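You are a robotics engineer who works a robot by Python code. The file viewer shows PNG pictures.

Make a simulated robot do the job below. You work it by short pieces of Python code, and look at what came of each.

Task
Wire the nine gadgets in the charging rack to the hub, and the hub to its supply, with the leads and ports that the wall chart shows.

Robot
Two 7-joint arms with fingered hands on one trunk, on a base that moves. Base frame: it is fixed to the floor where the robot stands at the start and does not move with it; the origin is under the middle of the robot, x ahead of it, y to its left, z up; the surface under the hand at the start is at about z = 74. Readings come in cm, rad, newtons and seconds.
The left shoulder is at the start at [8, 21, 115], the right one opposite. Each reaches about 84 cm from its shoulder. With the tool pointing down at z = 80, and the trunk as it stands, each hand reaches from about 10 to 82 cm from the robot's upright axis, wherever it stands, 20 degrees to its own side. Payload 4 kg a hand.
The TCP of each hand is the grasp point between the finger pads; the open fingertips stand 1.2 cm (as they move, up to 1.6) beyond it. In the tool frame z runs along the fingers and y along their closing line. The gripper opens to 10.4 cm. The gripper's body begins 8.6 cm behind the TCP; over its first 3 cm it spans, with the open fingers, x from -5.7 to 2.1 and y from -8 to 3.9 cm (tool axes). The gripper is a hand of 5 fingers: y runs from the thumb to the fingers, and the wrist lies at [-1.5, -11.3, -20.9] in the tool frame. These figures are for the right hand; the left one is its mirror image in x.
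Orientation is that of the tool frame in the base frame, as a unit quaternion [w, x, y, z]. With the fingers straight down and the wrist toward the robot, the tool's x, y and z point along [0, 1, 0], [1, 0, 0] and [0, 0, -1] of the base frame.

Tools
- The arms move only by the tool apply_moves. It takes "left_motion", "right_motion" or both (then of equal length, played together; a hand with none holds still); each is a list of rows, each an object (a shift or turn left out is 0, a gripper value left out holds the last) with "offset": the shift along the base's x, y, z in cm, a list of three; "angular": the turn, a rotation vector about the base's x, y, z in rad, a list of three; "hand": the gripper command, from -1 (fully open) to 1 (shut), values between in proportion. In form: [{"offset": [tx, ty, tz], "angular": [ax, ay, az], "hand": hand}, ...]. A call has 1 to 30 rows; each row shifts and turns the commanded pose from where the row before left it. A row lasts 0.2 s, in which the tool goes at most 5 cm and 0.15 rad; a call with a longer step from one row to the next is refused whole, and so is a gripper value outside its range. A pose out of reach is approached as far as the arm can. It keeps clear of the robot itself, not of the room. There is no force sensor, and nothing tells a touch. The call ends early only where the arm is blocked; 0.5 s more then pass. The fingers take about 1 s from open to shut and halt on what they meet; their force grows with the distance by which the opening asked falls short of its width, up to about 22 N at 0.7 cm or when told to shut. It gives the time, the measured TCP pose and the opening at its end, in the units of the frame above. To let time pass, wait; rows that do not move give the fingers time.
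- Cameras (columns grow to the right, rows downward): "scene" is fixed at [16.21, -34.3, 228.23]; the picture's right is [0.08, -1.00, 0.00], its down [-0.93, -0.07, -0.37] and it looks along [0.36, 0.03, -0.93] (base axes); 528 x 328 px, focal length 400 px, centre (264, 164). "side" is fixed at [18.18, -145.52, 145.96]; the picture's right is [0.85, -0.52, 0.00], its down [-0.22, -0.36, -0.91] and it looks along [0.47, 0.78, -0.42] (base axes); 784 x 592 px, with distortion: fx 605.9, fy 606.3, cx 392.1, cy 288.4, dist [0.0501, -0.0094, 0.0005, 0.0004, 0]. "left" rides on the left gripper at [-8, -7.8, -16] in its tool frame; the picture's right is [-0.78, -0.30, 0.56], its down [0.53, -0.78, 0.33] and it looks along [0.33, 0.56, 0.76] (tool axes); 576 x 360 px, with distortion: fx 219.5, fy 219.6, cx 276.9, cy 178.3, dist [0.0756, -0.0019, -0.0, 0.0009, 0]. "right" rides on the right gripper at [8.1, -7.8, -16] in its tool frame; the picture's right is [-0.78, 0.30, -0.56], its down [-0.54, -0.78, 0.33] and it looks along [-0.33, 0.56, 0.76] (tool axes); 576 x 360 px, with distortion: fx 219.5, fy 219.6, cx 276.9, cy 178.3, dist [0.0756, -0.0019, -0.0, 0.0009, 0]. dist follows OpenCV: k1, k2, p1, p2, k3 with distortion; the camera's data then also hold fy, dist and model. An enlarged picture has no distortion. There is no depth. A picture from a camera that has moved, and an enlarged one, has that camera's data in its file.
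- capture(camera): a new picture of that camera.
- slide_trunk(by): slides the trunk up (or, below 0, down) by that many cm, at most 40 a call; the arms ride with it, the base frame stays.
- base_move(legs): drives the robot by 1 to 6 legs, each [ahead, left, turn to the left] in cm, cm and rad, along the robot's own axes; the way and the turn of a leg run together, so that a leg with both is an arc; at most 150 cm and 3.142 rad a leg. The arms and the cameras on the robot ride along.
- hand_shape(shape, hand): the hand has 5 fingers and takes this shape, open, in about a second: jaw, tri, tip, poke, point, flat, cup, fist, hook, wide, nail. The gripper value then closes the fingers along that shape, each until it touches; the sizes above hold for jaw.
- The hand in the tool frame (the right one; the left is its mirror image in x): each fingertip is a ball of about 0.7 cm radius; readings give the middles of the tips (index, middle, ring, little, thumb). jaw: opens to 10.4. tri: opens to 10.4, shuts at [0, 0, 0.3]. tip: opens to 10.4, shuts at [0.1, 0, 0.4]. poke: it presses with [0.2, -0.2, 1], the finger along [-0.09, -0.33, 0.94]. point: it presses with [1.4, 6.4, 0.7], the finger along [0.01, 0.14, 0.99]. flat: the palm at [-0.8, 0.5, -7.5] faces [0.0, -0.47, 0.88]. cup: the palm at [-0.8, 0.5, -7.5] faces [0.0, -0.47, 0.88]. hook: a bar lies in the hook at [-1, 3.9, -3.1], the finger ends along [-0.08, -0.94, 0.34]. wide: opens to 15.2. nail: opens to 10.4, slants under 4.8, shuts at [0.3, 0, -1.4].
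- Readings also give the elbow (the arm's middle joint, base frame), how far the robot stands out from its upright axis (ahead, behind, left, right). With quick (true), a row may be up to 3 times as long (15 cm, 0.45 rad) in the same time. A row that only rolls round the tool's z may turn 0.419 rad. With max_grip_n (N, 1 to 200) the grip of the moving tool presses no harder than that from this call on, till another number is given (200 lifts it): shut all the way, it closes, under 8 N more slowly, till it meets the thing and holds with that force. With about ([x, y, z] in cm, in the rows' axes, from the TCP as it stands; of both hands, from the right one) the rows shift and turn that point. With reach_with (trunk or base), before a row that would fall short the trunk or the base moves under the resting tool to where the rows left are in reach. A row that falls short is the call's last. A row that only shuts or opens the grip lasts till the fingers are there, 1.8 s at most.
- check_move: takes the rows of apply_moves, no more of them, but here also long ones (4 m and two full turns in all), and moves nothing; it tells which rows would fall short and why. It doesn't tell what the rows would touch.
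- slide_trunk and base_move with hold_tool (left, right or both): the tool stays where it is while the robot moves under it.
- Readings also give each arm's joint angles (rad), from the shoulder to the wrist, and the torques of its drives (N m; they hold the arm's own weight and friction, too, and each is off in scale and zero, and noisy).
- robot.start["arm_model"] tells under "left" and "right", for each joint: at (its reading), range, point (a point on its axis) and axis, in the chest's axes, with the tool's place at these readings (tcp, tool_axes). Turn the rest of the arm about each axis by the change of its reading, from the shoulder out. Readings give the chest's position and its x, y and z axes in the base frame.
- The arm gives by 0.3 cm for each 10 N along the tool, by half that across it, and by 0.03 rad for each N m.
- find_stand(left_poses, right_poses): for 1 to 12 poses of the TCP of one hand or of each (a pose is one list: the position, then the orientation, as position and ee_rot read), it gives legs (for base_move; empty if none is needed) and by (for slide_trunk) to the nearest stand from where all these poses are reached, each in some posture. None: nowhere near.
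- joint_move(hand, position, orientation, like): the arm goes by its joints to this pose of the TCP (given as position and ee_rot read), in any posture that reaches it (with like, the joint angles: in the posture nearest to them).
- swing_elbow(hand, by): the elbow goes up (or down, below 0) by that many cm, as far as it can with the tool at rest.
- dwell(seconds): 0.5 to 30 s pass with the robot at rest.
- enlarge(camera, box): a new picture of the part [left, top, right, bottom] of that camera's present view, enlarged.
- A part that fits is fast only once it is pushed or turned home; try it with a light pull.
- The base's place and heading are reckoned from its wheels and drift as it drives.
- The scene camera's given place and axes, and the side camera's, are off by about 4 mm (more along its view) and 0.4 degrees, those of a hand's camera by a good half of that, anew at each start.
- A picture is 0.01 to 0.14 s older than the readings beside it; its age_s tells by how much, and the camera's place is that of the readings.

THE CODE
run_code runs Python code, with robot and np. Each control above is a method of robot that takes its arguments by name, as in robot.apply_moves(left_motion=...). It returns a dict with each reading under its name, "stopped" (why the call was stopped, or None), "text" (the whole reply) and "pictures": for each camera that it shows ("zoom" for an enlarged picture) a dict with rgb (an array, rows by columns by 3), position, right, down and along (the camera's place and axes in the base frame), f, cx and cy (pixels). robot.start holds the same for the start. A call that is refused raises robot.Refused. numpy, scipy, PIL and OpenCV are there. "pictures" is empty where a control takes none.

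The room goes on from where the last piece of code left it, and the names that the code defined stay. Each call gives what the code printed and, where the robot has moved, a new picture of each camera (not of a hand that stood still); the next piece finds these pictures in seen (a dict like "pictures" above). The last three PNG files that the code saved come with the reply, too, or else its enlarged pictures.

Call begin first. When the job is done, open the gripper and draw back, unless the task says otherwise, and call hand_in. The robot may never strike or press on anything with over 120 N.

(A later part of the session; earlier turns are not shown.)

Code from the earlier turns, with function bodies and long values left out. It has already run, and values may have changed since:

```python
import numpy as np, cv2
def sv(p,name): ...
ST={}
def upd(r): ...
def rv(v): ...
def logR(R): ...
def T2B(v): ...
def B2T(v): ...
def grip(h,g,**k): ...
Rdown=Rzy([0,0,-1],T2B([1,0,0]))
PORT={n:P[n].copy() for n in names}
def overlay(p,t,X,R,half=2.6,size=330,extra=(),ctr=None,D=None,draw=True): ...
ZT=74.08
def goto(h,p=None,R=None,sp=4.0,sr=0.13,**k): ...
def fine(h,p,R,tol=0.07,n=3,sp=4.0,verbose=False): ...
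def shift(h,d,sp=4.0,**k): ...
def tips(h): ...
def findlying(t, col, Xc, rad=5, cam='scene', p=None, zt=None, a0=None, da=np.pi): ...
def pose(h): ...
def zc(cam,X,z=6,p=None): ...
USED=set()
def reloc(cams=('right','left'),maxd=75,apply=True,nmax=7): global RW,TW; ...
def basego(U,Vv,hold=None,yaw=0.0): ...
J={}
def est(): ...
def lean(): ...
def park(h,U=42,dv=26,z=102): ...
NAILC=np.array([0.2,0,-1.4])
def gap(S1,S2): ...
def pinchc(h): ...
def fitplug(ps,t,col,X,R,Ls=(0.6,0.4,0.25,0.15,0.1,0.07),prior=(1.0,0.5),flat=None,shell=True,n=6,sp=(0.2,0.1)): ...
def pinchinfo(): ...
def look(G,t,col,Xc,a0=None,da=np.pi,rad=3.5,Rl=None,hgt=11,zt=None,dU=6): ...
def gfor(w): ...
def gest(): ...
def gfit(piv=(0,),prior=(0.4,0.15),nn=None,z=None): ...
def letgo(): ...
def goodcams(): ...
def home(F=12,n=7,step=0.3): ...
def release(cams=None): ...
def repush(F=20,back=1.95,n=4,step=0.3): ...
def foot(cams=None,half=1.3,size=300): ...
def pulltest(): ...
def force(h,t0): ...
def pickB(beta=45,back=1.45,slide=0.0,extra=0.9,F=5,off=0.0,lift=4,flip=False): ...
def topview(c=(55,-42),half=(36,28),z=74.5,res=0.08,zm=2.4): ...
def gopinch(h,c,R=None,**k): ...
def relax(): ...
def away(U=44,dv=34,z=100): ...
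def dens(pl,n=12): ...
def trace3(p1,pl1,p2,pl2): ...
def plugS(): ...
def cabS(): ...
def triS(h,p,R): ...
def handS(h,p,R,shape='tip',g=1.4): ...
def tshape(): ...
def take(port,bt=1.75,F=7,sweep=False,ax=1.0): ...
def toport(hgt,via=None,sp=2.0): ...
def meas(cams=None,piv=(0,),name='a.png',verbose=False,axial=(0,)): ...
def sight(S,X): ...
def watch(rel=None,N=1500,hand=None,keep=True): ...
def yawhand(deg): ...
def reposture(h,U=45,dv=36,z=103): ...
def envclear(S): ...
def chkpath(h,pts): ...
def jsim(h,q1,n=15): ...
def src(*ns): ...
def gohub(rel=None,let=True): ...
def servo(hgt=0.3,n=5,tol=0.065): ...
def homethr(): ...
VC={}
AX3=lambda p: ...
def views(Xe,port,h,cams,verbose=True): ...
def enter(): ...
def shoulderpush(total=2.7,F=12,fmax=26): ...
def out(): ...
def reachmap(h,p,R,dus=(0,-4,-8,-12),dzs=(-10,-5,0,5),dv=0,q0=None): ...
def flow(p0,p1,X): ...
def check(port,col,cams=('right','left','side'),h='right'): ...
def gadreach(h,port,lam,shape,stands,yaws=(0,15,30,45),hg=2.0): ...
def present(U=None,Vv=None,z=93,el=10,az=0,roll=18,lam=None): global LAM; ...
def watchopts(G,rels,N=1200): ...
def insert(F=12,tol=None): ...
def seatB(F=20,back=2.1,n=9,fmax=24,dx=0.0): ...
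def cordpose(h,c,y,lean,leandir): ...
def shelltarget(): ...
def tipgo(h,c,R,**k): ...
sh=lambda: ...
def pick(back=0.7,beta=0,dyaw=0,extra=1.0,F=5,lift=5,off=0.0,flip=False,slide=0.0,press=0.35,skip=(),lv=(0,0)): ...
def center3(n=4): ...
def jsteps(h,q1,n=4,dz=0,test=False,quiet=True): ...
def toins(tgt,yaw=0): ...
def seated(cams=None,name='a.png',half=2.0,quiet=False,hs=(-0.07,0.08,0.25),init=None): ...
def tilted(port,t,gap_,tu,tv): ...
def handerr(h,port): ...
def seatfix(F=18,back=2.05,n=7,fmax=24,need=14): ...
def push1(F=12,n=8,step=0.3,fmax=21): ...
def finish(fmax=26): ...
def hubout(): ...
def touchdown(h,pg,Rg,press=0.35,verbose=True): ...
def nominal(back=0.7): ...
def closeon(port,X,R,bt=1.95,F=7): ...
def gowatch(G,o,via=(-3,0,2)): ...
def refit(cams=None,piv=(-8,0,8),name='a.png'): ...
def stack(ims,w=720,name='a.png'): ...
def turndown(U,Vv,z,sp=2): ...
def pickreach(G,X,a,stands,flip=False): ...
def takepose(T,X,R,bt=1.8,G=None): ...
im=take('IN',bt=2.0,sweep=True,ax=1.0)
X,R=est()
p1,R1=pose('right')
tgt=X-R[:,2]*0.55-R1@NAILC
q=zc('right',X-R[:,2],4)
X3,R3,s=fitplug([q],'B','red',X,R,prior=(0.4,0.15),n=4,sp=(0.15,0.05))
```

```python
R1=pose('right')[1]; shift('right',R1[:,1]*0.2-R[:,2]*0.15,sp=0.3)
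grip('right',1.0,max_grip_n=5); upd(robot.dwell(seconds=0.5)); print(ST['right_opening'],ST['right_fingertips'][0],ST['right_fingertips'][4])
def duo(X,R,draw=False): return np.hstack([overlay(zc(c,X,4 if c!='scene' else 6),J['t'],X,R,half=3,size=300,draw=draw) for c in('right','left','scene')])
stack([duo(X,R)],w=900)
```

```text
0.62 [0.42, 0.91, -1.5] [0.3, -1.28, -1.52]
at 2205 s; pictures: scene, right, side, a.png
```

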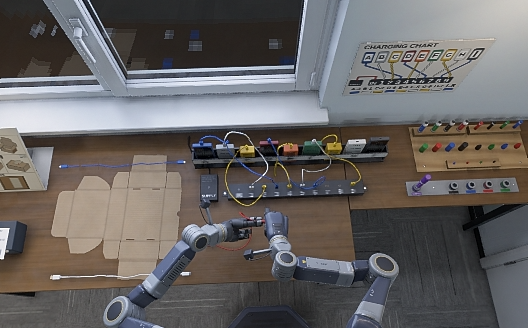

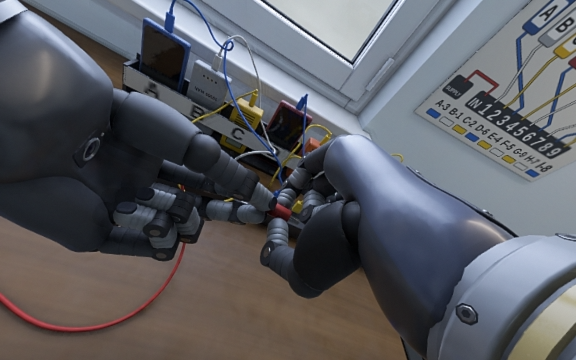

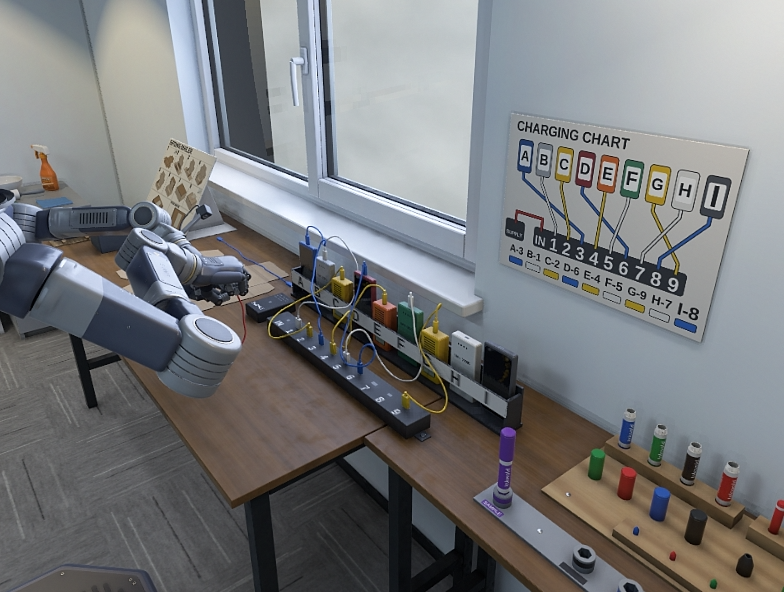

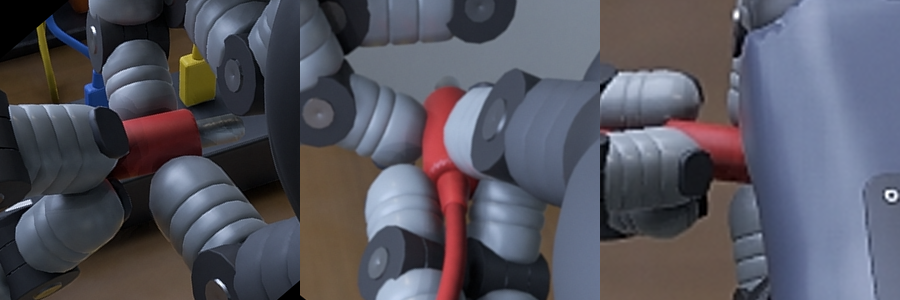

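```python
grip('right',gfor(2.2)); R1=pose('right')[1]; shift('right',-R1[:,2]*0.45,sp=0.3)
grip('right',1.0,max_grip_n=5); upd(robot.dwell(seconds=0.5)); print(ST['right_opening'],ST['right_fingertips'][0],ST['right_fingertips'][4],ST['left_fingertips'][:2])
stack([duo(X,R)],w=900)
```

```text
0.58 [0.38, 0.92, -1.37] [0.31, -1.38, -1.45] [[-1.05, 0.6, 0.49], [1.02, 0.05, 0.27]]
at 2210 s; pictures: scene, right, side, a.png
```

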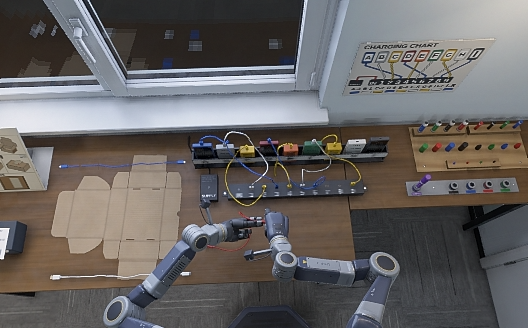

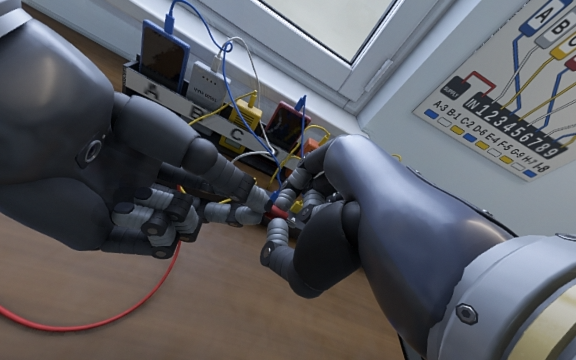

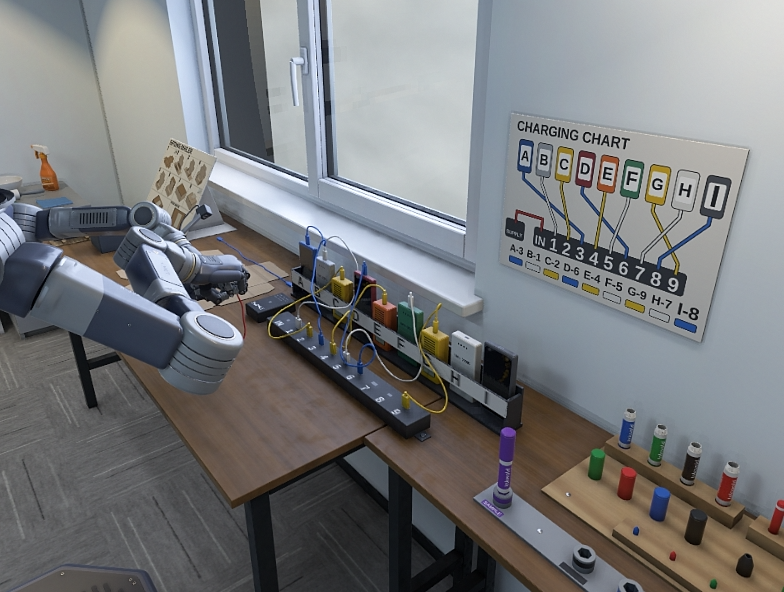

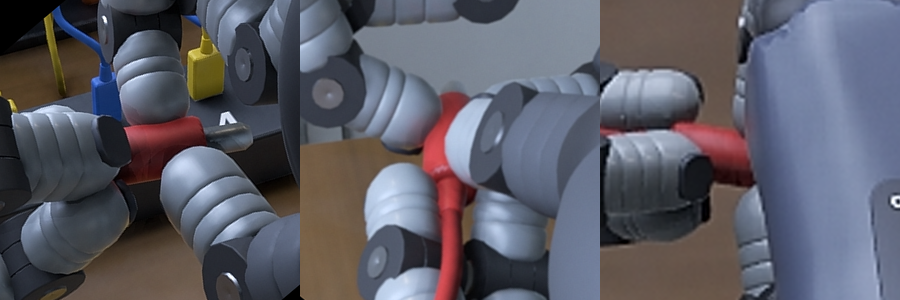

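```python
grip('left',0.5); nominal(0.65); Xn,Rn=gest(); im=gfit(piv=(-10,0,10),nn=4); X,R=J['X'],J['R']; print(B2T(Xn),'left pinch in plug',((pinchc('left')-X)@R).round(2),((pinchc('left')-Xn)@Rn).round(2)); stack([im,duo(X,R)],w=900)
```

```text
gfit [61. 32.] [ 43.86 -38.86  93.3 ] axis [-0.14 -0.99  0.1 ] pinch at [-0.07  0.12 -0.25] off [-0.1  -0.38]
[ 43.79 -39.17  92.94] left pinch in plug [-0.15  0.32 -2.53] [ 0.12 -0.21 -2.89]
at 2211 s; pictures: scene, left, side, a.png
```

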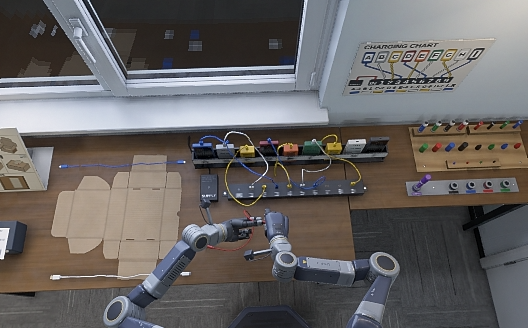

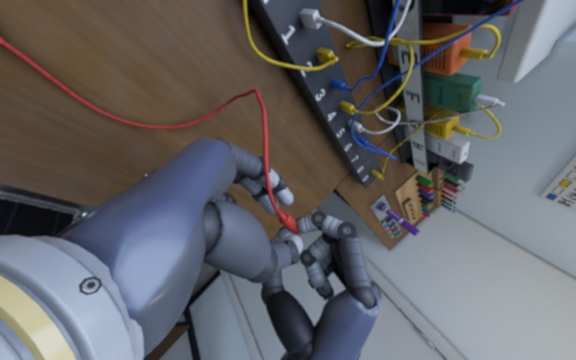

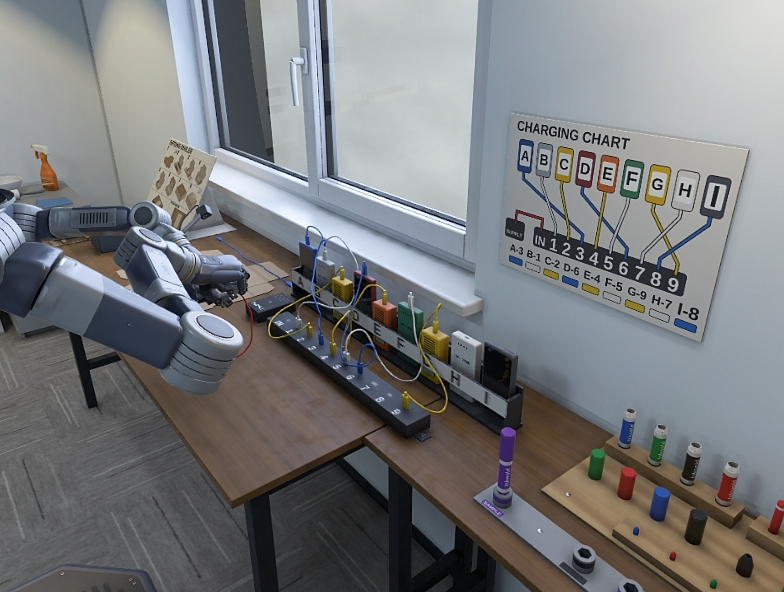

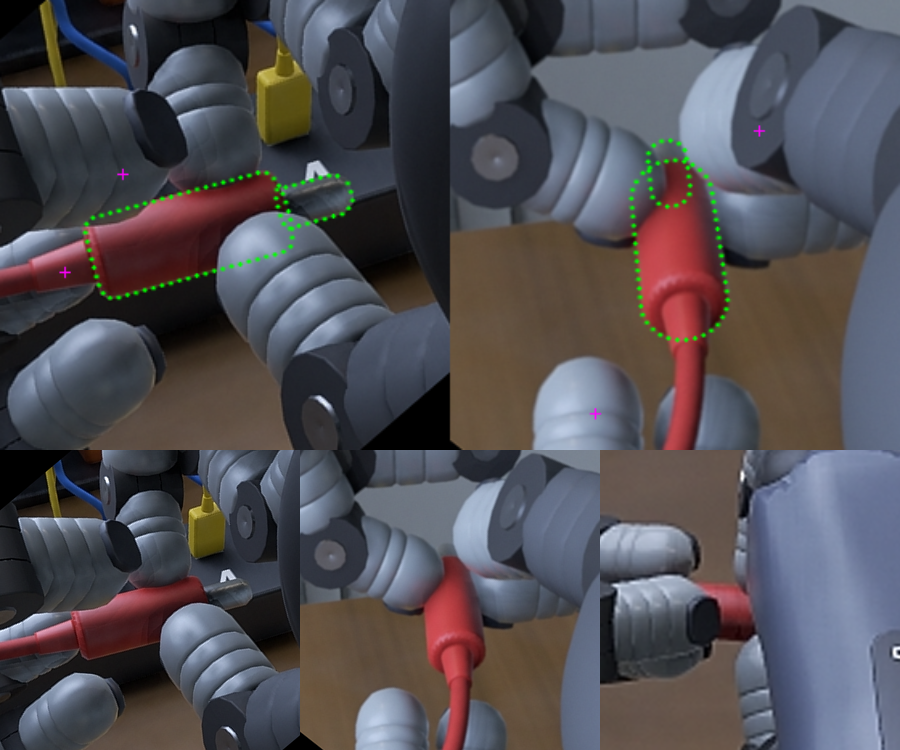

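```python
pT,RTk=takepose('left',X,R,1.9); g=gap(handS('right',*pose('right'),'nail',1.17),handS('left',pT,RTk,'tri',1.15)); print('gap',g,(pose('left')[1].T@(pT-pose('left')[0])).round(2),np.degrees(logR(RTk@pose('left')[1].T)).round(1))
if g>-0.1:
    im=closeon('IN',X,R,bt=1.9); print(center3(),ST['left_fingertips'][:2],ST['left_fingertips'][4]); stack([duo(X,R)],w=900)
```

```text
gap 0.4897280952622989 [0.23 0.15 0.66] [-11.   -0.6  -5.4]
T 0.16 [[-0.93, 0.69, 0.44], [0.83, 0.79, 0.48]] [0.01, -0.99, 0.33]
True [[-0.93, 0.69, 0.44], [0.83, 0.79, 0.48]] [0.01, -0.99, 0.33]
at 2216 s; pictures: scene, left, side, a.png
```

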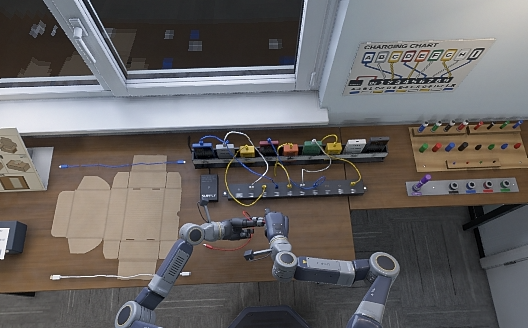

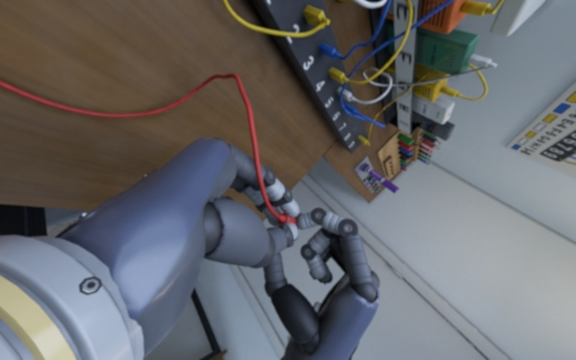

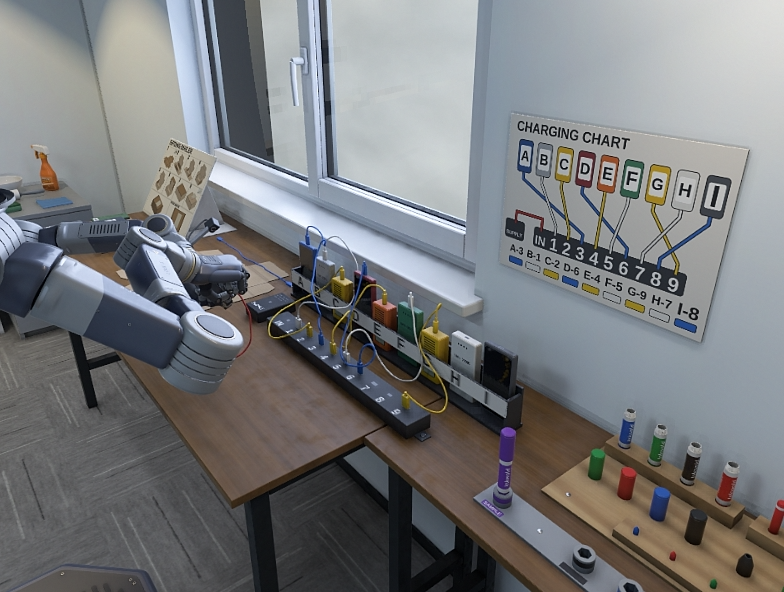

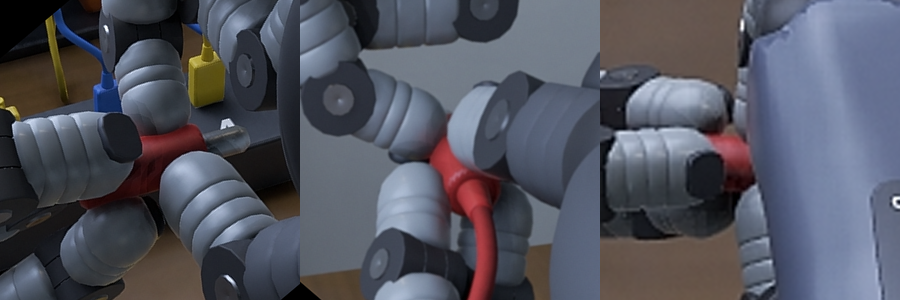

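```python
letgo(); VC.clear(); J['yaw']=0; refit(); shift('right',T2B([-5,-6,3]),sp=3)
if turndown(51,-30,93):
    print(toport(9,via=[-5,0,2]),toport(8),toport(3.5,sp=1)); print(ST['left_joint angles'],B2T(ST['left_elbow']),lean())
    obs=watchopts('right',[[-28,-4,14],[-26,-12,15],[-30,2,16]])
```

```text
T open 0.08
refit [17. 64. 17.] [ 0.04 -0.01 -2.01] 0.3 [[-0.9, 0.67, 0.53], [0.9, 0.66, 0.41]] [0.04, -0.89, 0.34]
[0.595, 1.508, -1.71, 1.627, 0.942, -1.042, 1.278] [ 28.32   0.33 117.71]
True True True
[0.422, 1.347, -1.798, 1.115, 0.906, -0.723, 1.089] [ 30.69  -4.43 113.03] 8.3
[-28, -4, 14] 25 sight 5.3 tcp [ 45.88 -41.36  86.2 ] [ 0.29  0.37 -1.35  1.64 -0.87 -1.37  1.15] clear 5.6
[-26, -12, 15] 25 sight 4.0 tcp [ 44.37 -48.47  81.96] [ 1.11  0.49 -1.96  1.82 -0.51 -1.12  1.5 ] clear 2.5
[-30, 2, 16] 25 sight 7.4 tcp [ 47.21 -33.93  84.85] [ 0.19  0.5  -1.39  1.53 -0.72 -1.21  1.26] clear 4.0
at 2231 s; pictures: scene, right, left, side, a.png
```

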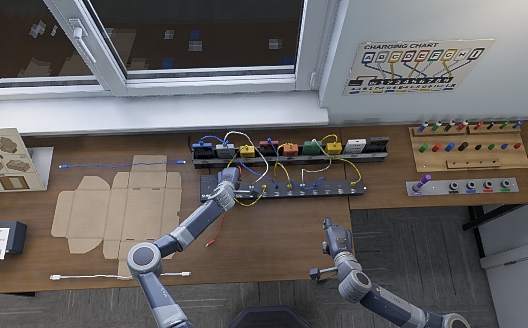

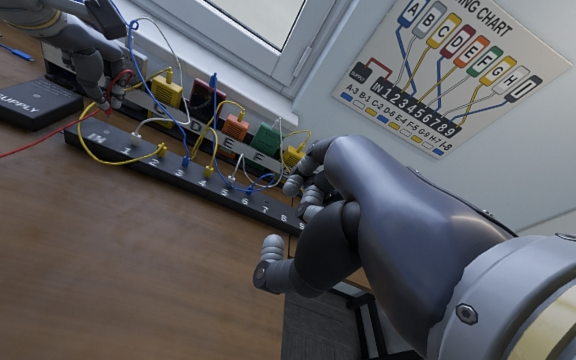

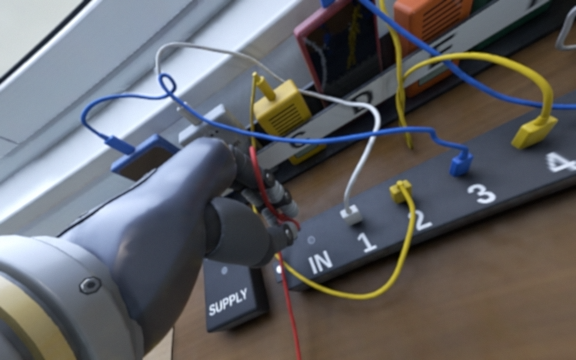

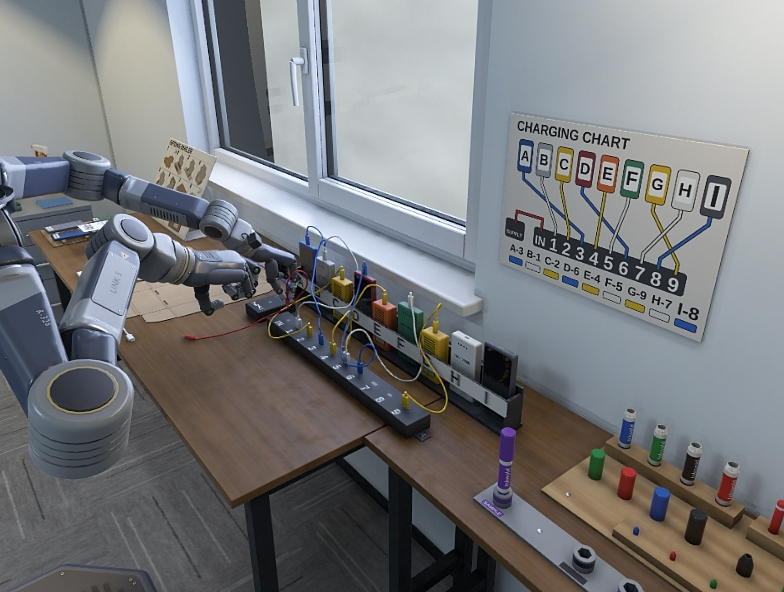

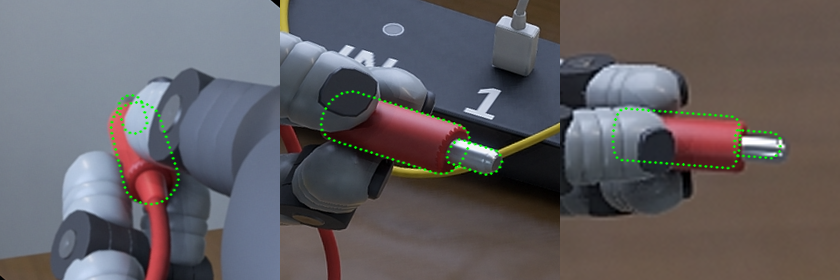

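```python
if gowatch('right',obs[0],via=(-2,-1,2)):
    toport(2.2,sp=1); J['cams']=('left','right','side','scene'); a=meas(piv=(-8,0,8),verbose=True,name=None); pinchinfo()
    X=PORT['IN']+[0,0,3]; stack([a,np.hstack([overlay(zc(c,X,z),'B',J['X'],J['R'],half=8,size=380,draw=False,ctr=X) for c,z in(('left',2),('right',2.5),('side',6))])],w=1120)
```

```text
every row is in reach
cam [-29.6   -0.82  15.09] [0.276, 0.85, -1.827, 1.646, -0.429, -1.688, 1.541]
  left [('IN', [0.01, -0.0, 0.0], 136)]
  right [('IN', [0.01, -0.11, 0.0], 177), ('7', [-0.07, -0.06, -0.0], 84)]
[27. 63. 48.  0.] [] lean 8.3 tip-port [ 0.11 -0.1   2.21] tilt(U,V) [-0.6 -0.7] yaw 
tips tool [-0.9, 0.67, 0.53] [0.04, -0.89, 0.34] in plug [ 0.98 -0.5  -1.97] [-0.03  1.03 -1.95]
at 2235 s; pictures: scene, right, left, side, a.png
```

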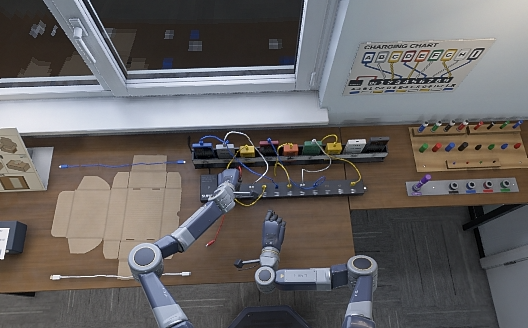

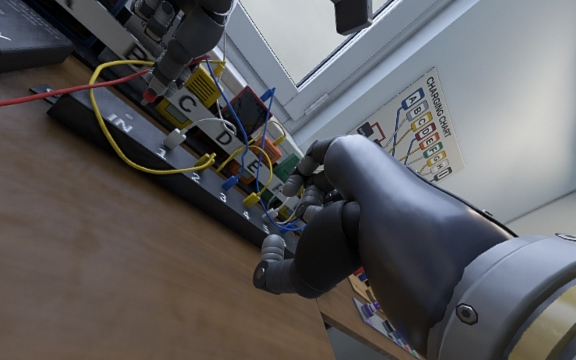

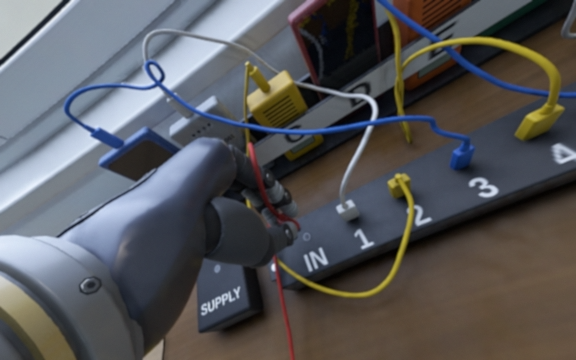

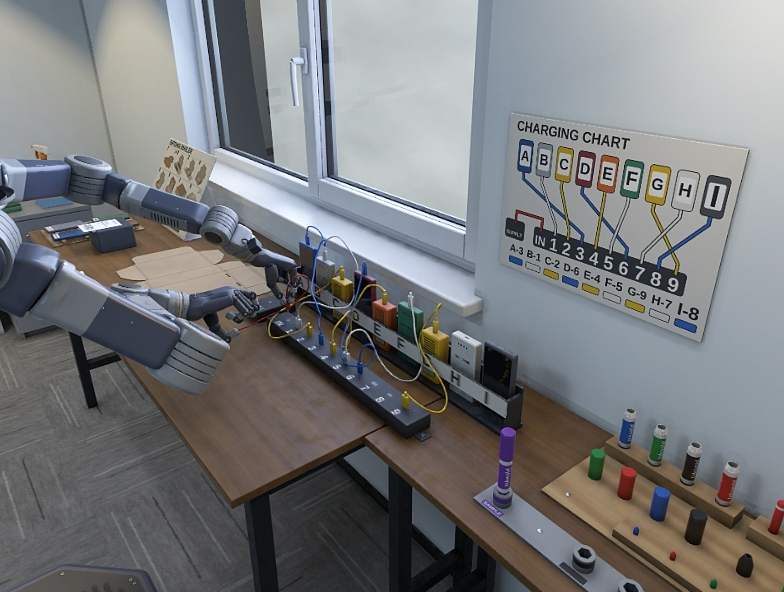

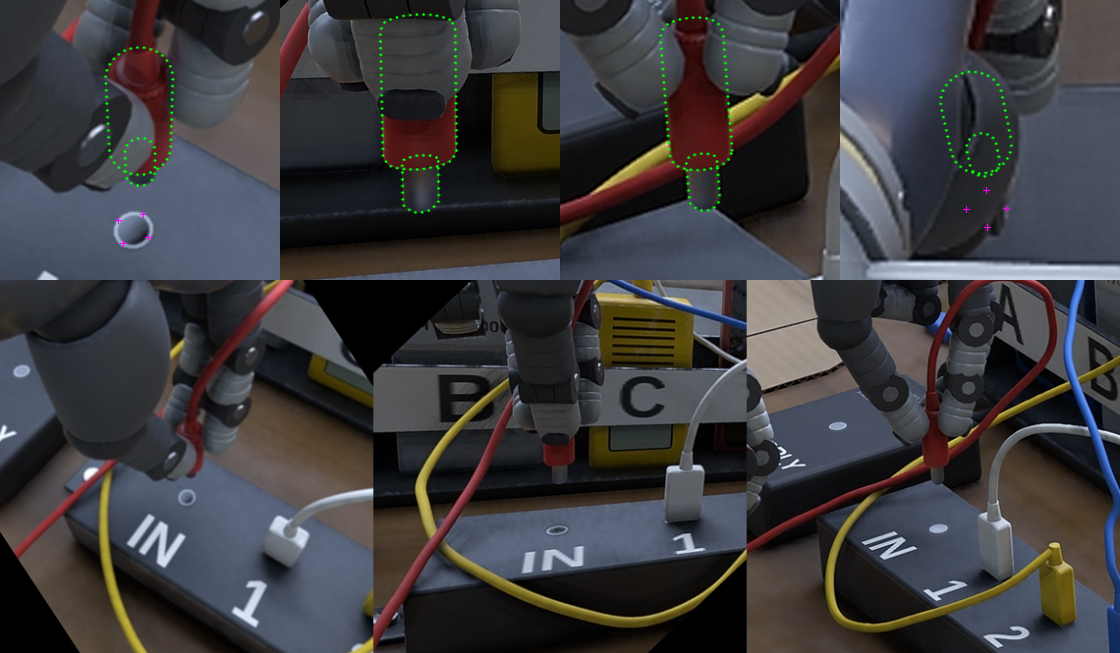

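```python
ok=insert(F=10)
```

```text
[25. 61. 65.] ['nocorr'] lean 8.3 tip-port [0.03 0.12 0.15] tilt(U,V) [-1.4 -1.3] yaw 
[24. 63. 65.] ['nocorr'] lean 8.3 tip-port [-0.01  0.09  0.26] tilt(U,V) [-1.5 -0.9] yaw 
[22. 58. 65.] ['nocorr'] lean 8.3 tip-port [-0.01 -0.12  0.08] tilt(U,V) [-2.6 -0.7] yaw 
[23. 57. 65.] ['nocorr'] lean 8.3 tip-port [-0.06  0.06  0.11] tilt(U,V) [-1.8 -1.2] yaw 
[13. 43. 49.] ['nocorr'] lean 8.2 tip-port [ 0.   -0.   -0.17] tilt(U,V) [ 0.2 -0.3] yaw 
[14. 40. 42.] ['nocorr'] lean 8.2 tip-port [-0.01  0.   -0.31] tilt(U,V) [-1.7 -0.9] yaw 
   gap 0.61 f [ 0.3 -1.3 -5.7] pinch [-0.06  0.25 -2.02]
[15. 37. 40.] ['nocorr'] lean 8.2 tip-port [-0.   -0.   -0.41] tilt(U,V) [-2.7 -1.5] yaw 
   gap 0.51 f [-2.7 -0.7 -5.4] pinch [-0.1   0.16 -2.08]
code12:20: RuntimeWarning: invalid value encountered in scalar divide
  di=0.5*(S[j,i-1]-S[j,i+1])/(S[j,i-1]-2*S[j,i]+S[j,i+1]); dj=0.5*(S[j-1,i]-S[j+1,i])/(S[j-1,i]-2*S[j,i]+S[j+1,i])
[16. 35. 34.] ['nocorr'] lean 8.4 tip-port [-0.02 -0.02 -0.49] tilt(U,V) [-3.8 -2.6] yaw 
   gap 0.43 f [  1.   -1.9 -10.1] pinch [-0.13  0.26 -2.06]
[14. 28. 25.] ['nocorr'] lean 8.5 tip-port [ 0.09 -0.02 -0.86] tilt(U,V) [ 1.4 -1.6] yaw 
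   gap 0.06 f [-0.9 -1.6 -9.1] pinch [-0.05  0.05 -1.9 ]
[14. 27. 25.] ['nocorr'] lean 8.3 tip-port [ 0.05 -0.05 -0.96] tilt(U,V) [ 0.3 -1.3] yaw 
   gap -0.04 f [-3.  -1.8 -9.3] pinch [-0.01  0.11 -2.02]
seated: gap -0.07 [37. 12. 51.] tip-port [-0.04 -0.01 -0.99] tilt(U,V) [-2.3  0.2] yaw 
insert True
at 2245 s; pictures: scene, left, side, a.png
```

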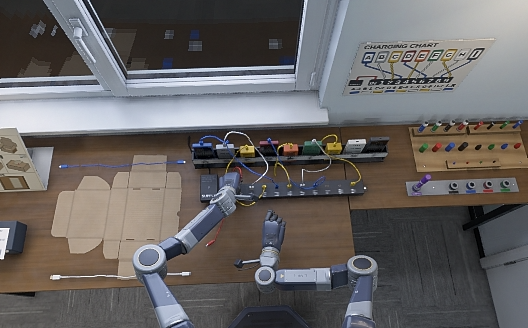

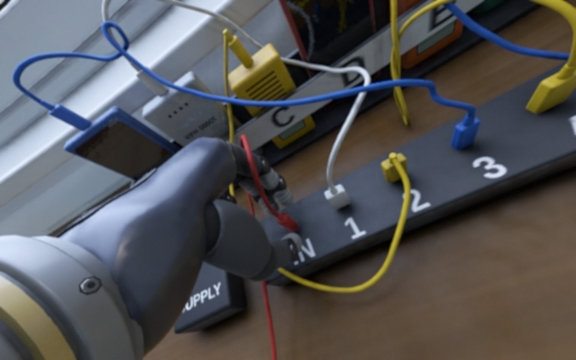

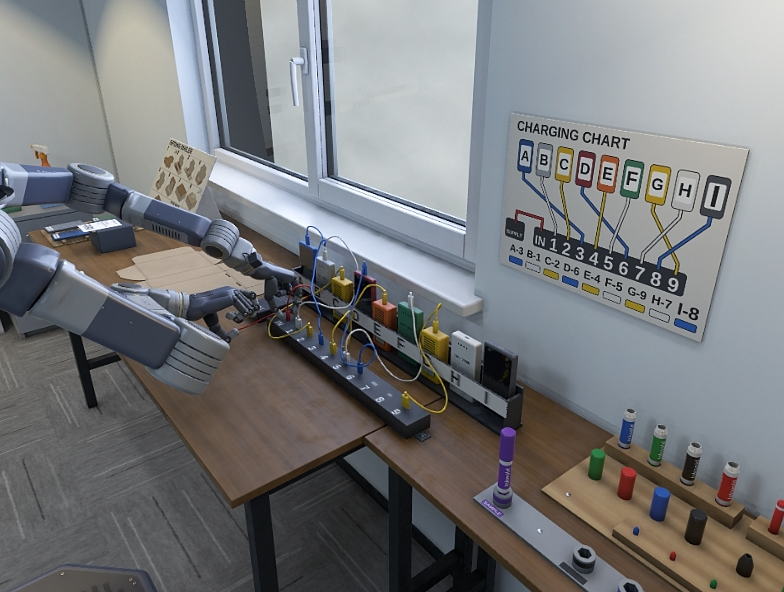

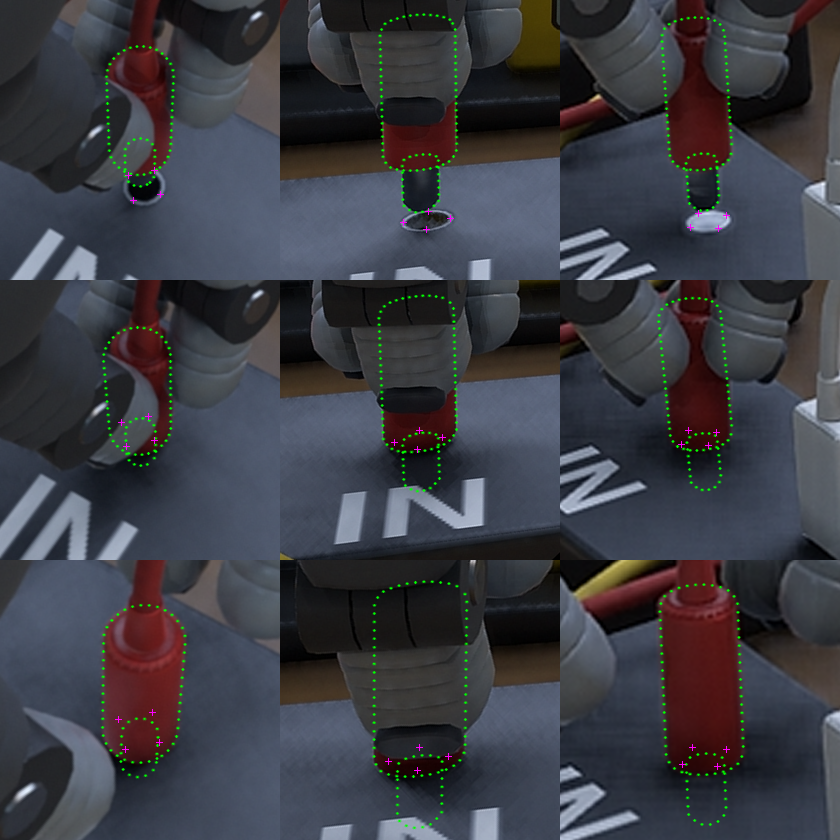

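```python
for d,sp in(([0,1.2,2],1),([0,1.5,2],1),([-1.5,1,2.5],1),([-4,1,3.5],2)): shift('left',T2B(d),sp=sp)
im=seated(name='a.png'); USED.add('IN'); shift('left',T2B([-5,5,8]),sp=3)
shift('right',T2B([-2,-10,12]),sp=3); park('right',U=42,dv=24); park('left',U=42,dv=36); print(ST['left_joint angles'],ST['right_joint angles'])
b=topview(c=(55,-22),half=(22,22),res=0.06,zm=3.2); sv(b,'b.png')
s,X,a_=findlying('B','red',T2B([41,-18,ZT]),4); print(s,B2T(X),B2T(a_))
```

```text
seated: gap -0.06 [39. 65. 59.] tip-port [-0.04 -0.02 -0.98] tilt(U,V) [-2.3  0.3] yaw 
[1.47, 1.733, -1.555, 1.848, 1.463, -0.941, 0.466] [1.098, 1.269, -1.203, 2.018, 0.976, -1.56, 0.726]
1.0206193 [ 40.34 -16.02  74.74] [-0.5   0.87  0.  ]
at 2255 s; pictures: scene, right, left, side, a.png, b.png
```

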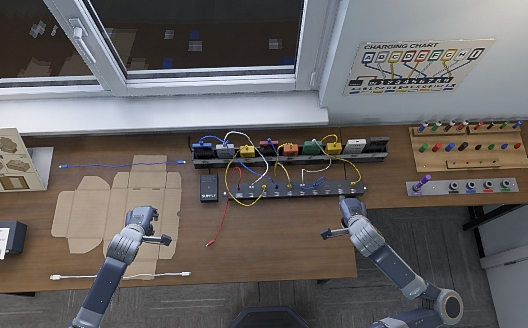

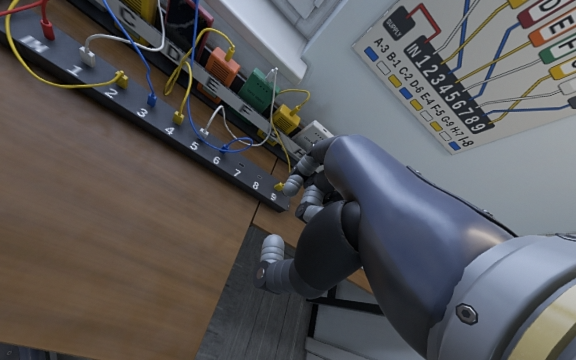

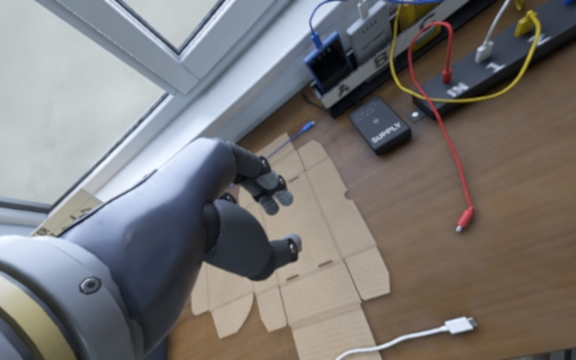

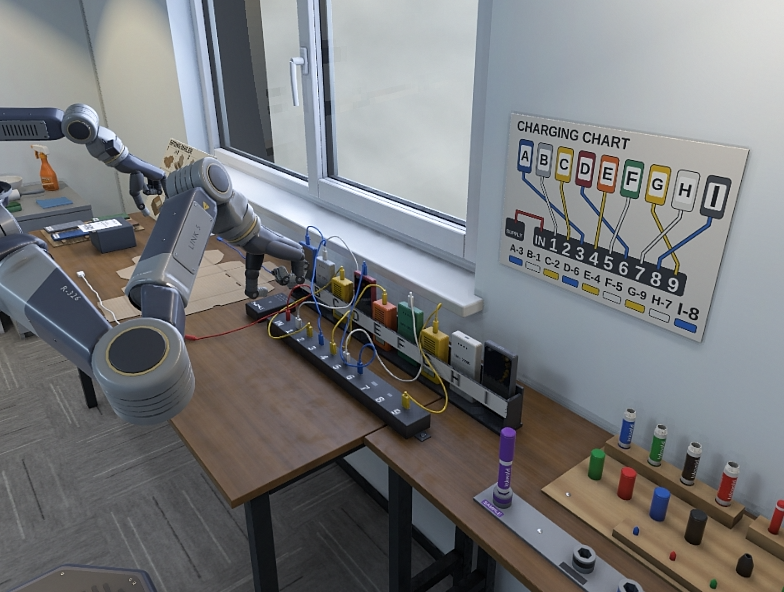

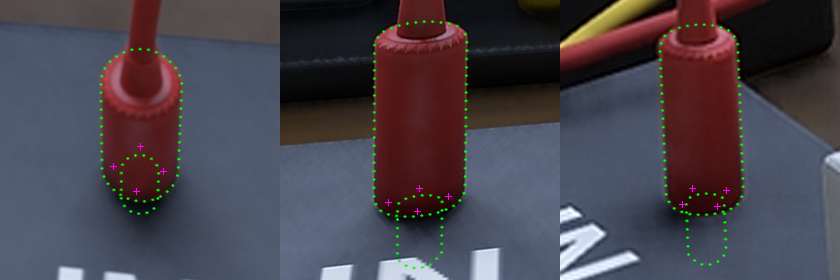

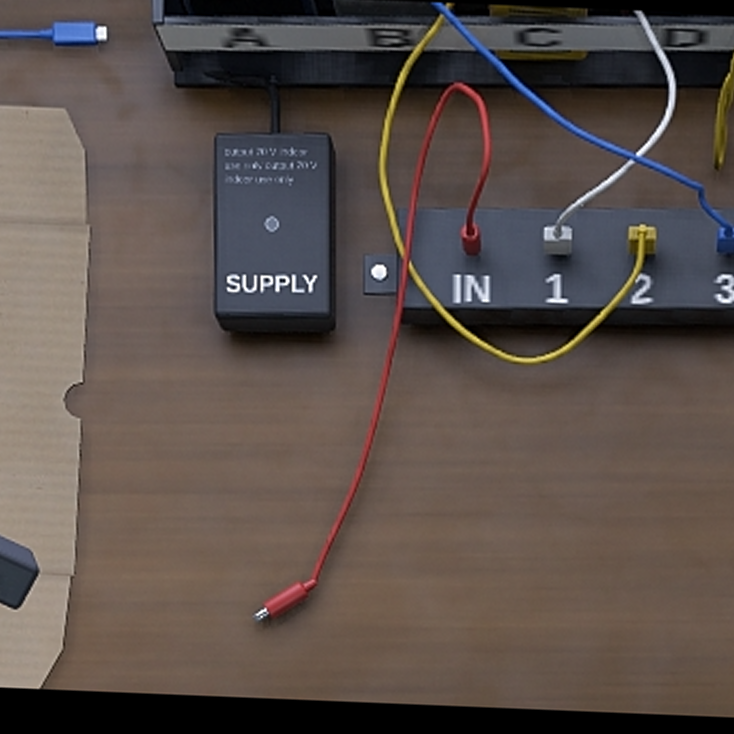

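```python
pickreach('left',X,a_,[(-5,-38),(-5,-30),(-2,-24)])
im=look('left','B','red',X,a0=a_,da=0.6,rad=2.0,Rl=rv([0,0,0.25])@Rdown); print(B2T(J['X']),B2T(J['R'][:,2])); ims=[im]
im=pick(back=0.7,extra=0.8,lv=(2,-1)); ims.append(im); stack(ims,w=600)
```

```text
(-5, -38) [0.84, 0.57] [ 0.19  0.   -0.34  1.67 -0.42 -1.17  0.73]
(-5, -30) [0.7, 0.45] [-0.    0.08 -0.45  1.6  -0.51 -1.31  1.01]
(-2, -24) [0.57, 0.34] [-0.14  0.1  -0.54  1.58 -0.55 -1.44  1.22]
lying [ 40.31 -16.05  74.63] [-0.53  0.85  0.  ] [92.]
coarse 1.03
[ 40.31 -16.05  74.63] [-0.53  0.85  0.  ]
clear {'sup': 11.63, 'hub': 15.63, 'rack': 26.43, 'A': 29.24}
corr [ 0.13 -0.04  0.  ] [63.]
down [ 0.07  0.07 -0.12] [0.64, 0.72]
opening 0.65 [-0.43, 0.89, -1.36] [-0.37, -1.17, -1.6]
at 2270 s; pictures: scene, left, side, a.png
```

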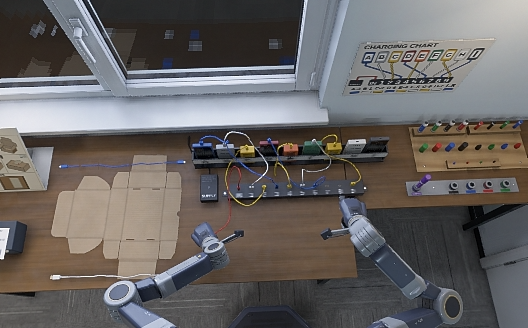

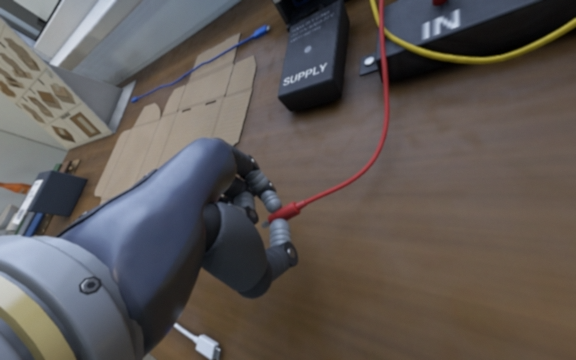

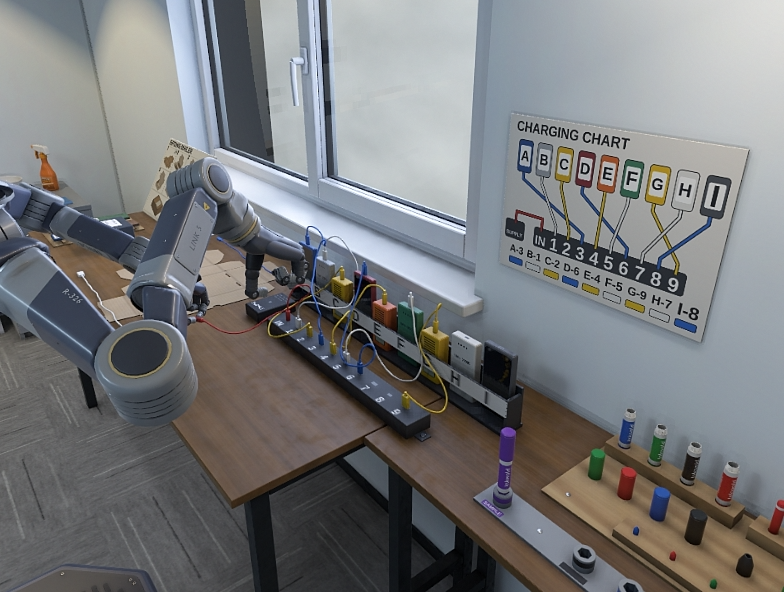

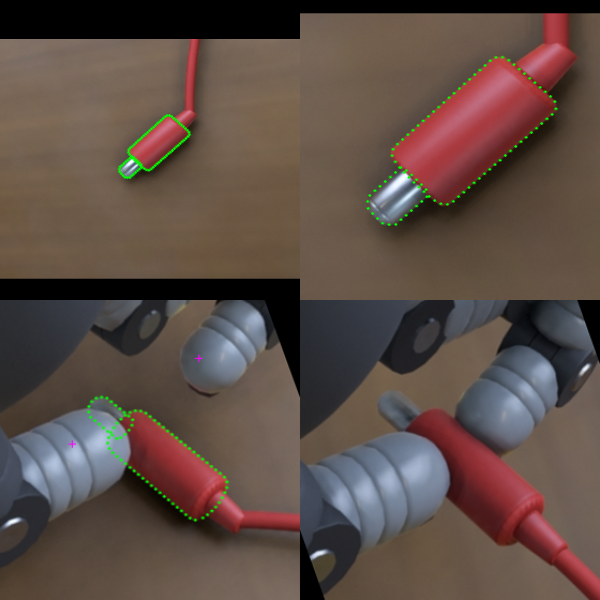

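```python
goto('left',T2B([44,-14,88]),Rdown,sp=2,sr=0.1)
basego(-3,-17,hold='left'); reloc(); print(ST['right_joint angles'],ST['left_joint angles'],B2T(pose('right')[0]),B2T(pose('left')[0]))
im2=present(U=45.5,Vv=-16,lam=8); stack([im2])
```

```text
base [ -3.37 -16.98   0.  ] None
reloc: too few [('right', 'SUP', array([64.  , -9.65, 77.37]), 181.9693145751953)]
[1.091, 1.285, -1.18, 2.016, 0.997, -1.578, 0.728] [0.379, 1.332, -1.754, 1.803, 0.642, -1.412, 1.555] [ 44.28 -41.32 102.14] [ 43.94 -14.57  88.  ]
open 0.62 T [1.141, 0.695, -0.956, 1.772, 1.382, -1.623, 1.817]
gfit [44. 23.] [ 45.01 -15.94  93.02] axis [ 0.01  0.98 -0.18] pinch at [-0.2   0.01 -0.64] off [-0.03  0.2 ]
at 2286 s; pictures: scene, right, left, side, a.png
```

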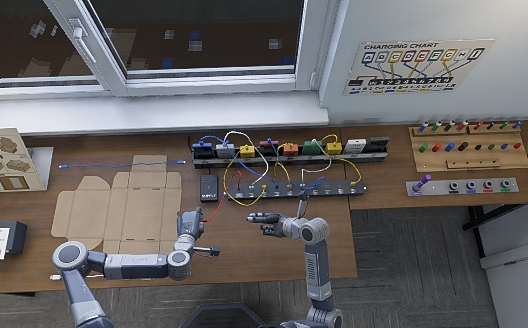

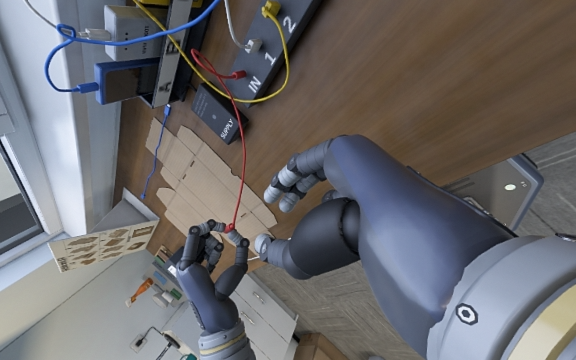

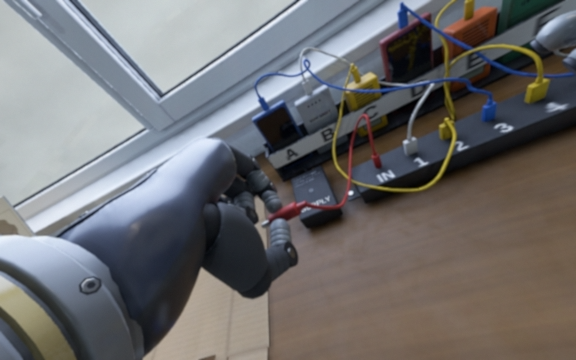

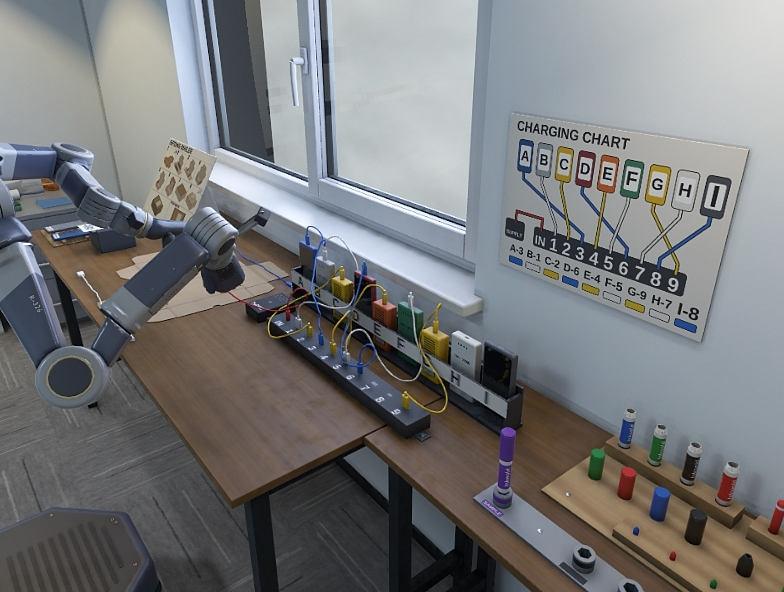

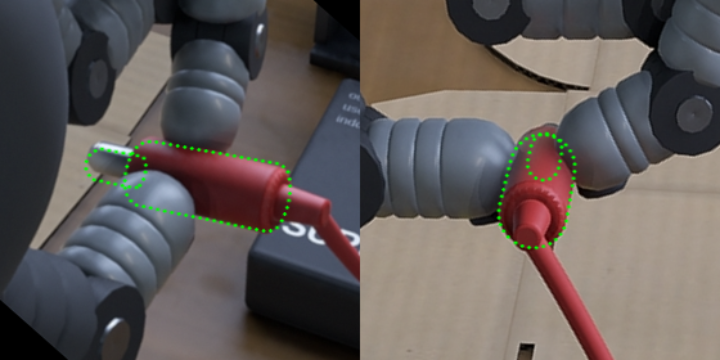

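```python
reloc()
s0=J['s'].sum(); keep=dict(J); nominal(0.6); im0=gfit(piv=(-12,-6,0,6,12),nn=4)
if J['s'].sum()<s0: J.update(keep)
im=take('SUP',bt=2.0,sweep=True,ax=1.0)
if 'h' in J: print(center3(), ST['right_fingertips'][:2], ST['right_fingertips'][4])
stack([im0,im],w=1000)
```

```text
reloc: too few [('right', 'SUP', array([64.  , -9.65, 77.37]), 206.76754760742188)]
gfit [47. 24.] [ 45.02 -15.81  92.96] axis [ 0.02  0.99 -0.17] pinch at [ 0.21 -0.05 -0.77] off [-0.11  0.29]
gap 0.08 0.59 every row is in reach
gfit [52. 29.] [ 45.14 -15.82  93.  ] axis [-0.01  0.99 -0.13] pinch at [ 0.22 -0.08 -0.55] off [-0.09  0.17]
T 0.0 [[0.88, 0.46, 0.39], [-0.81, 0.95, 0.58]] [-0.03, -0.77, 0.34]
  shift -0.13 [[0.95, 0.85, 0.4], [-0.81, 0.74, 0.4]] [-0.08, -1.04, 0.24]
True [[0.95, 0.85, 0.4], [-0.81, 0.74, 0.4]] [-0.08, -1.04, 0.24]
at 2300 s; pictures: scene, right, side, a.png
```

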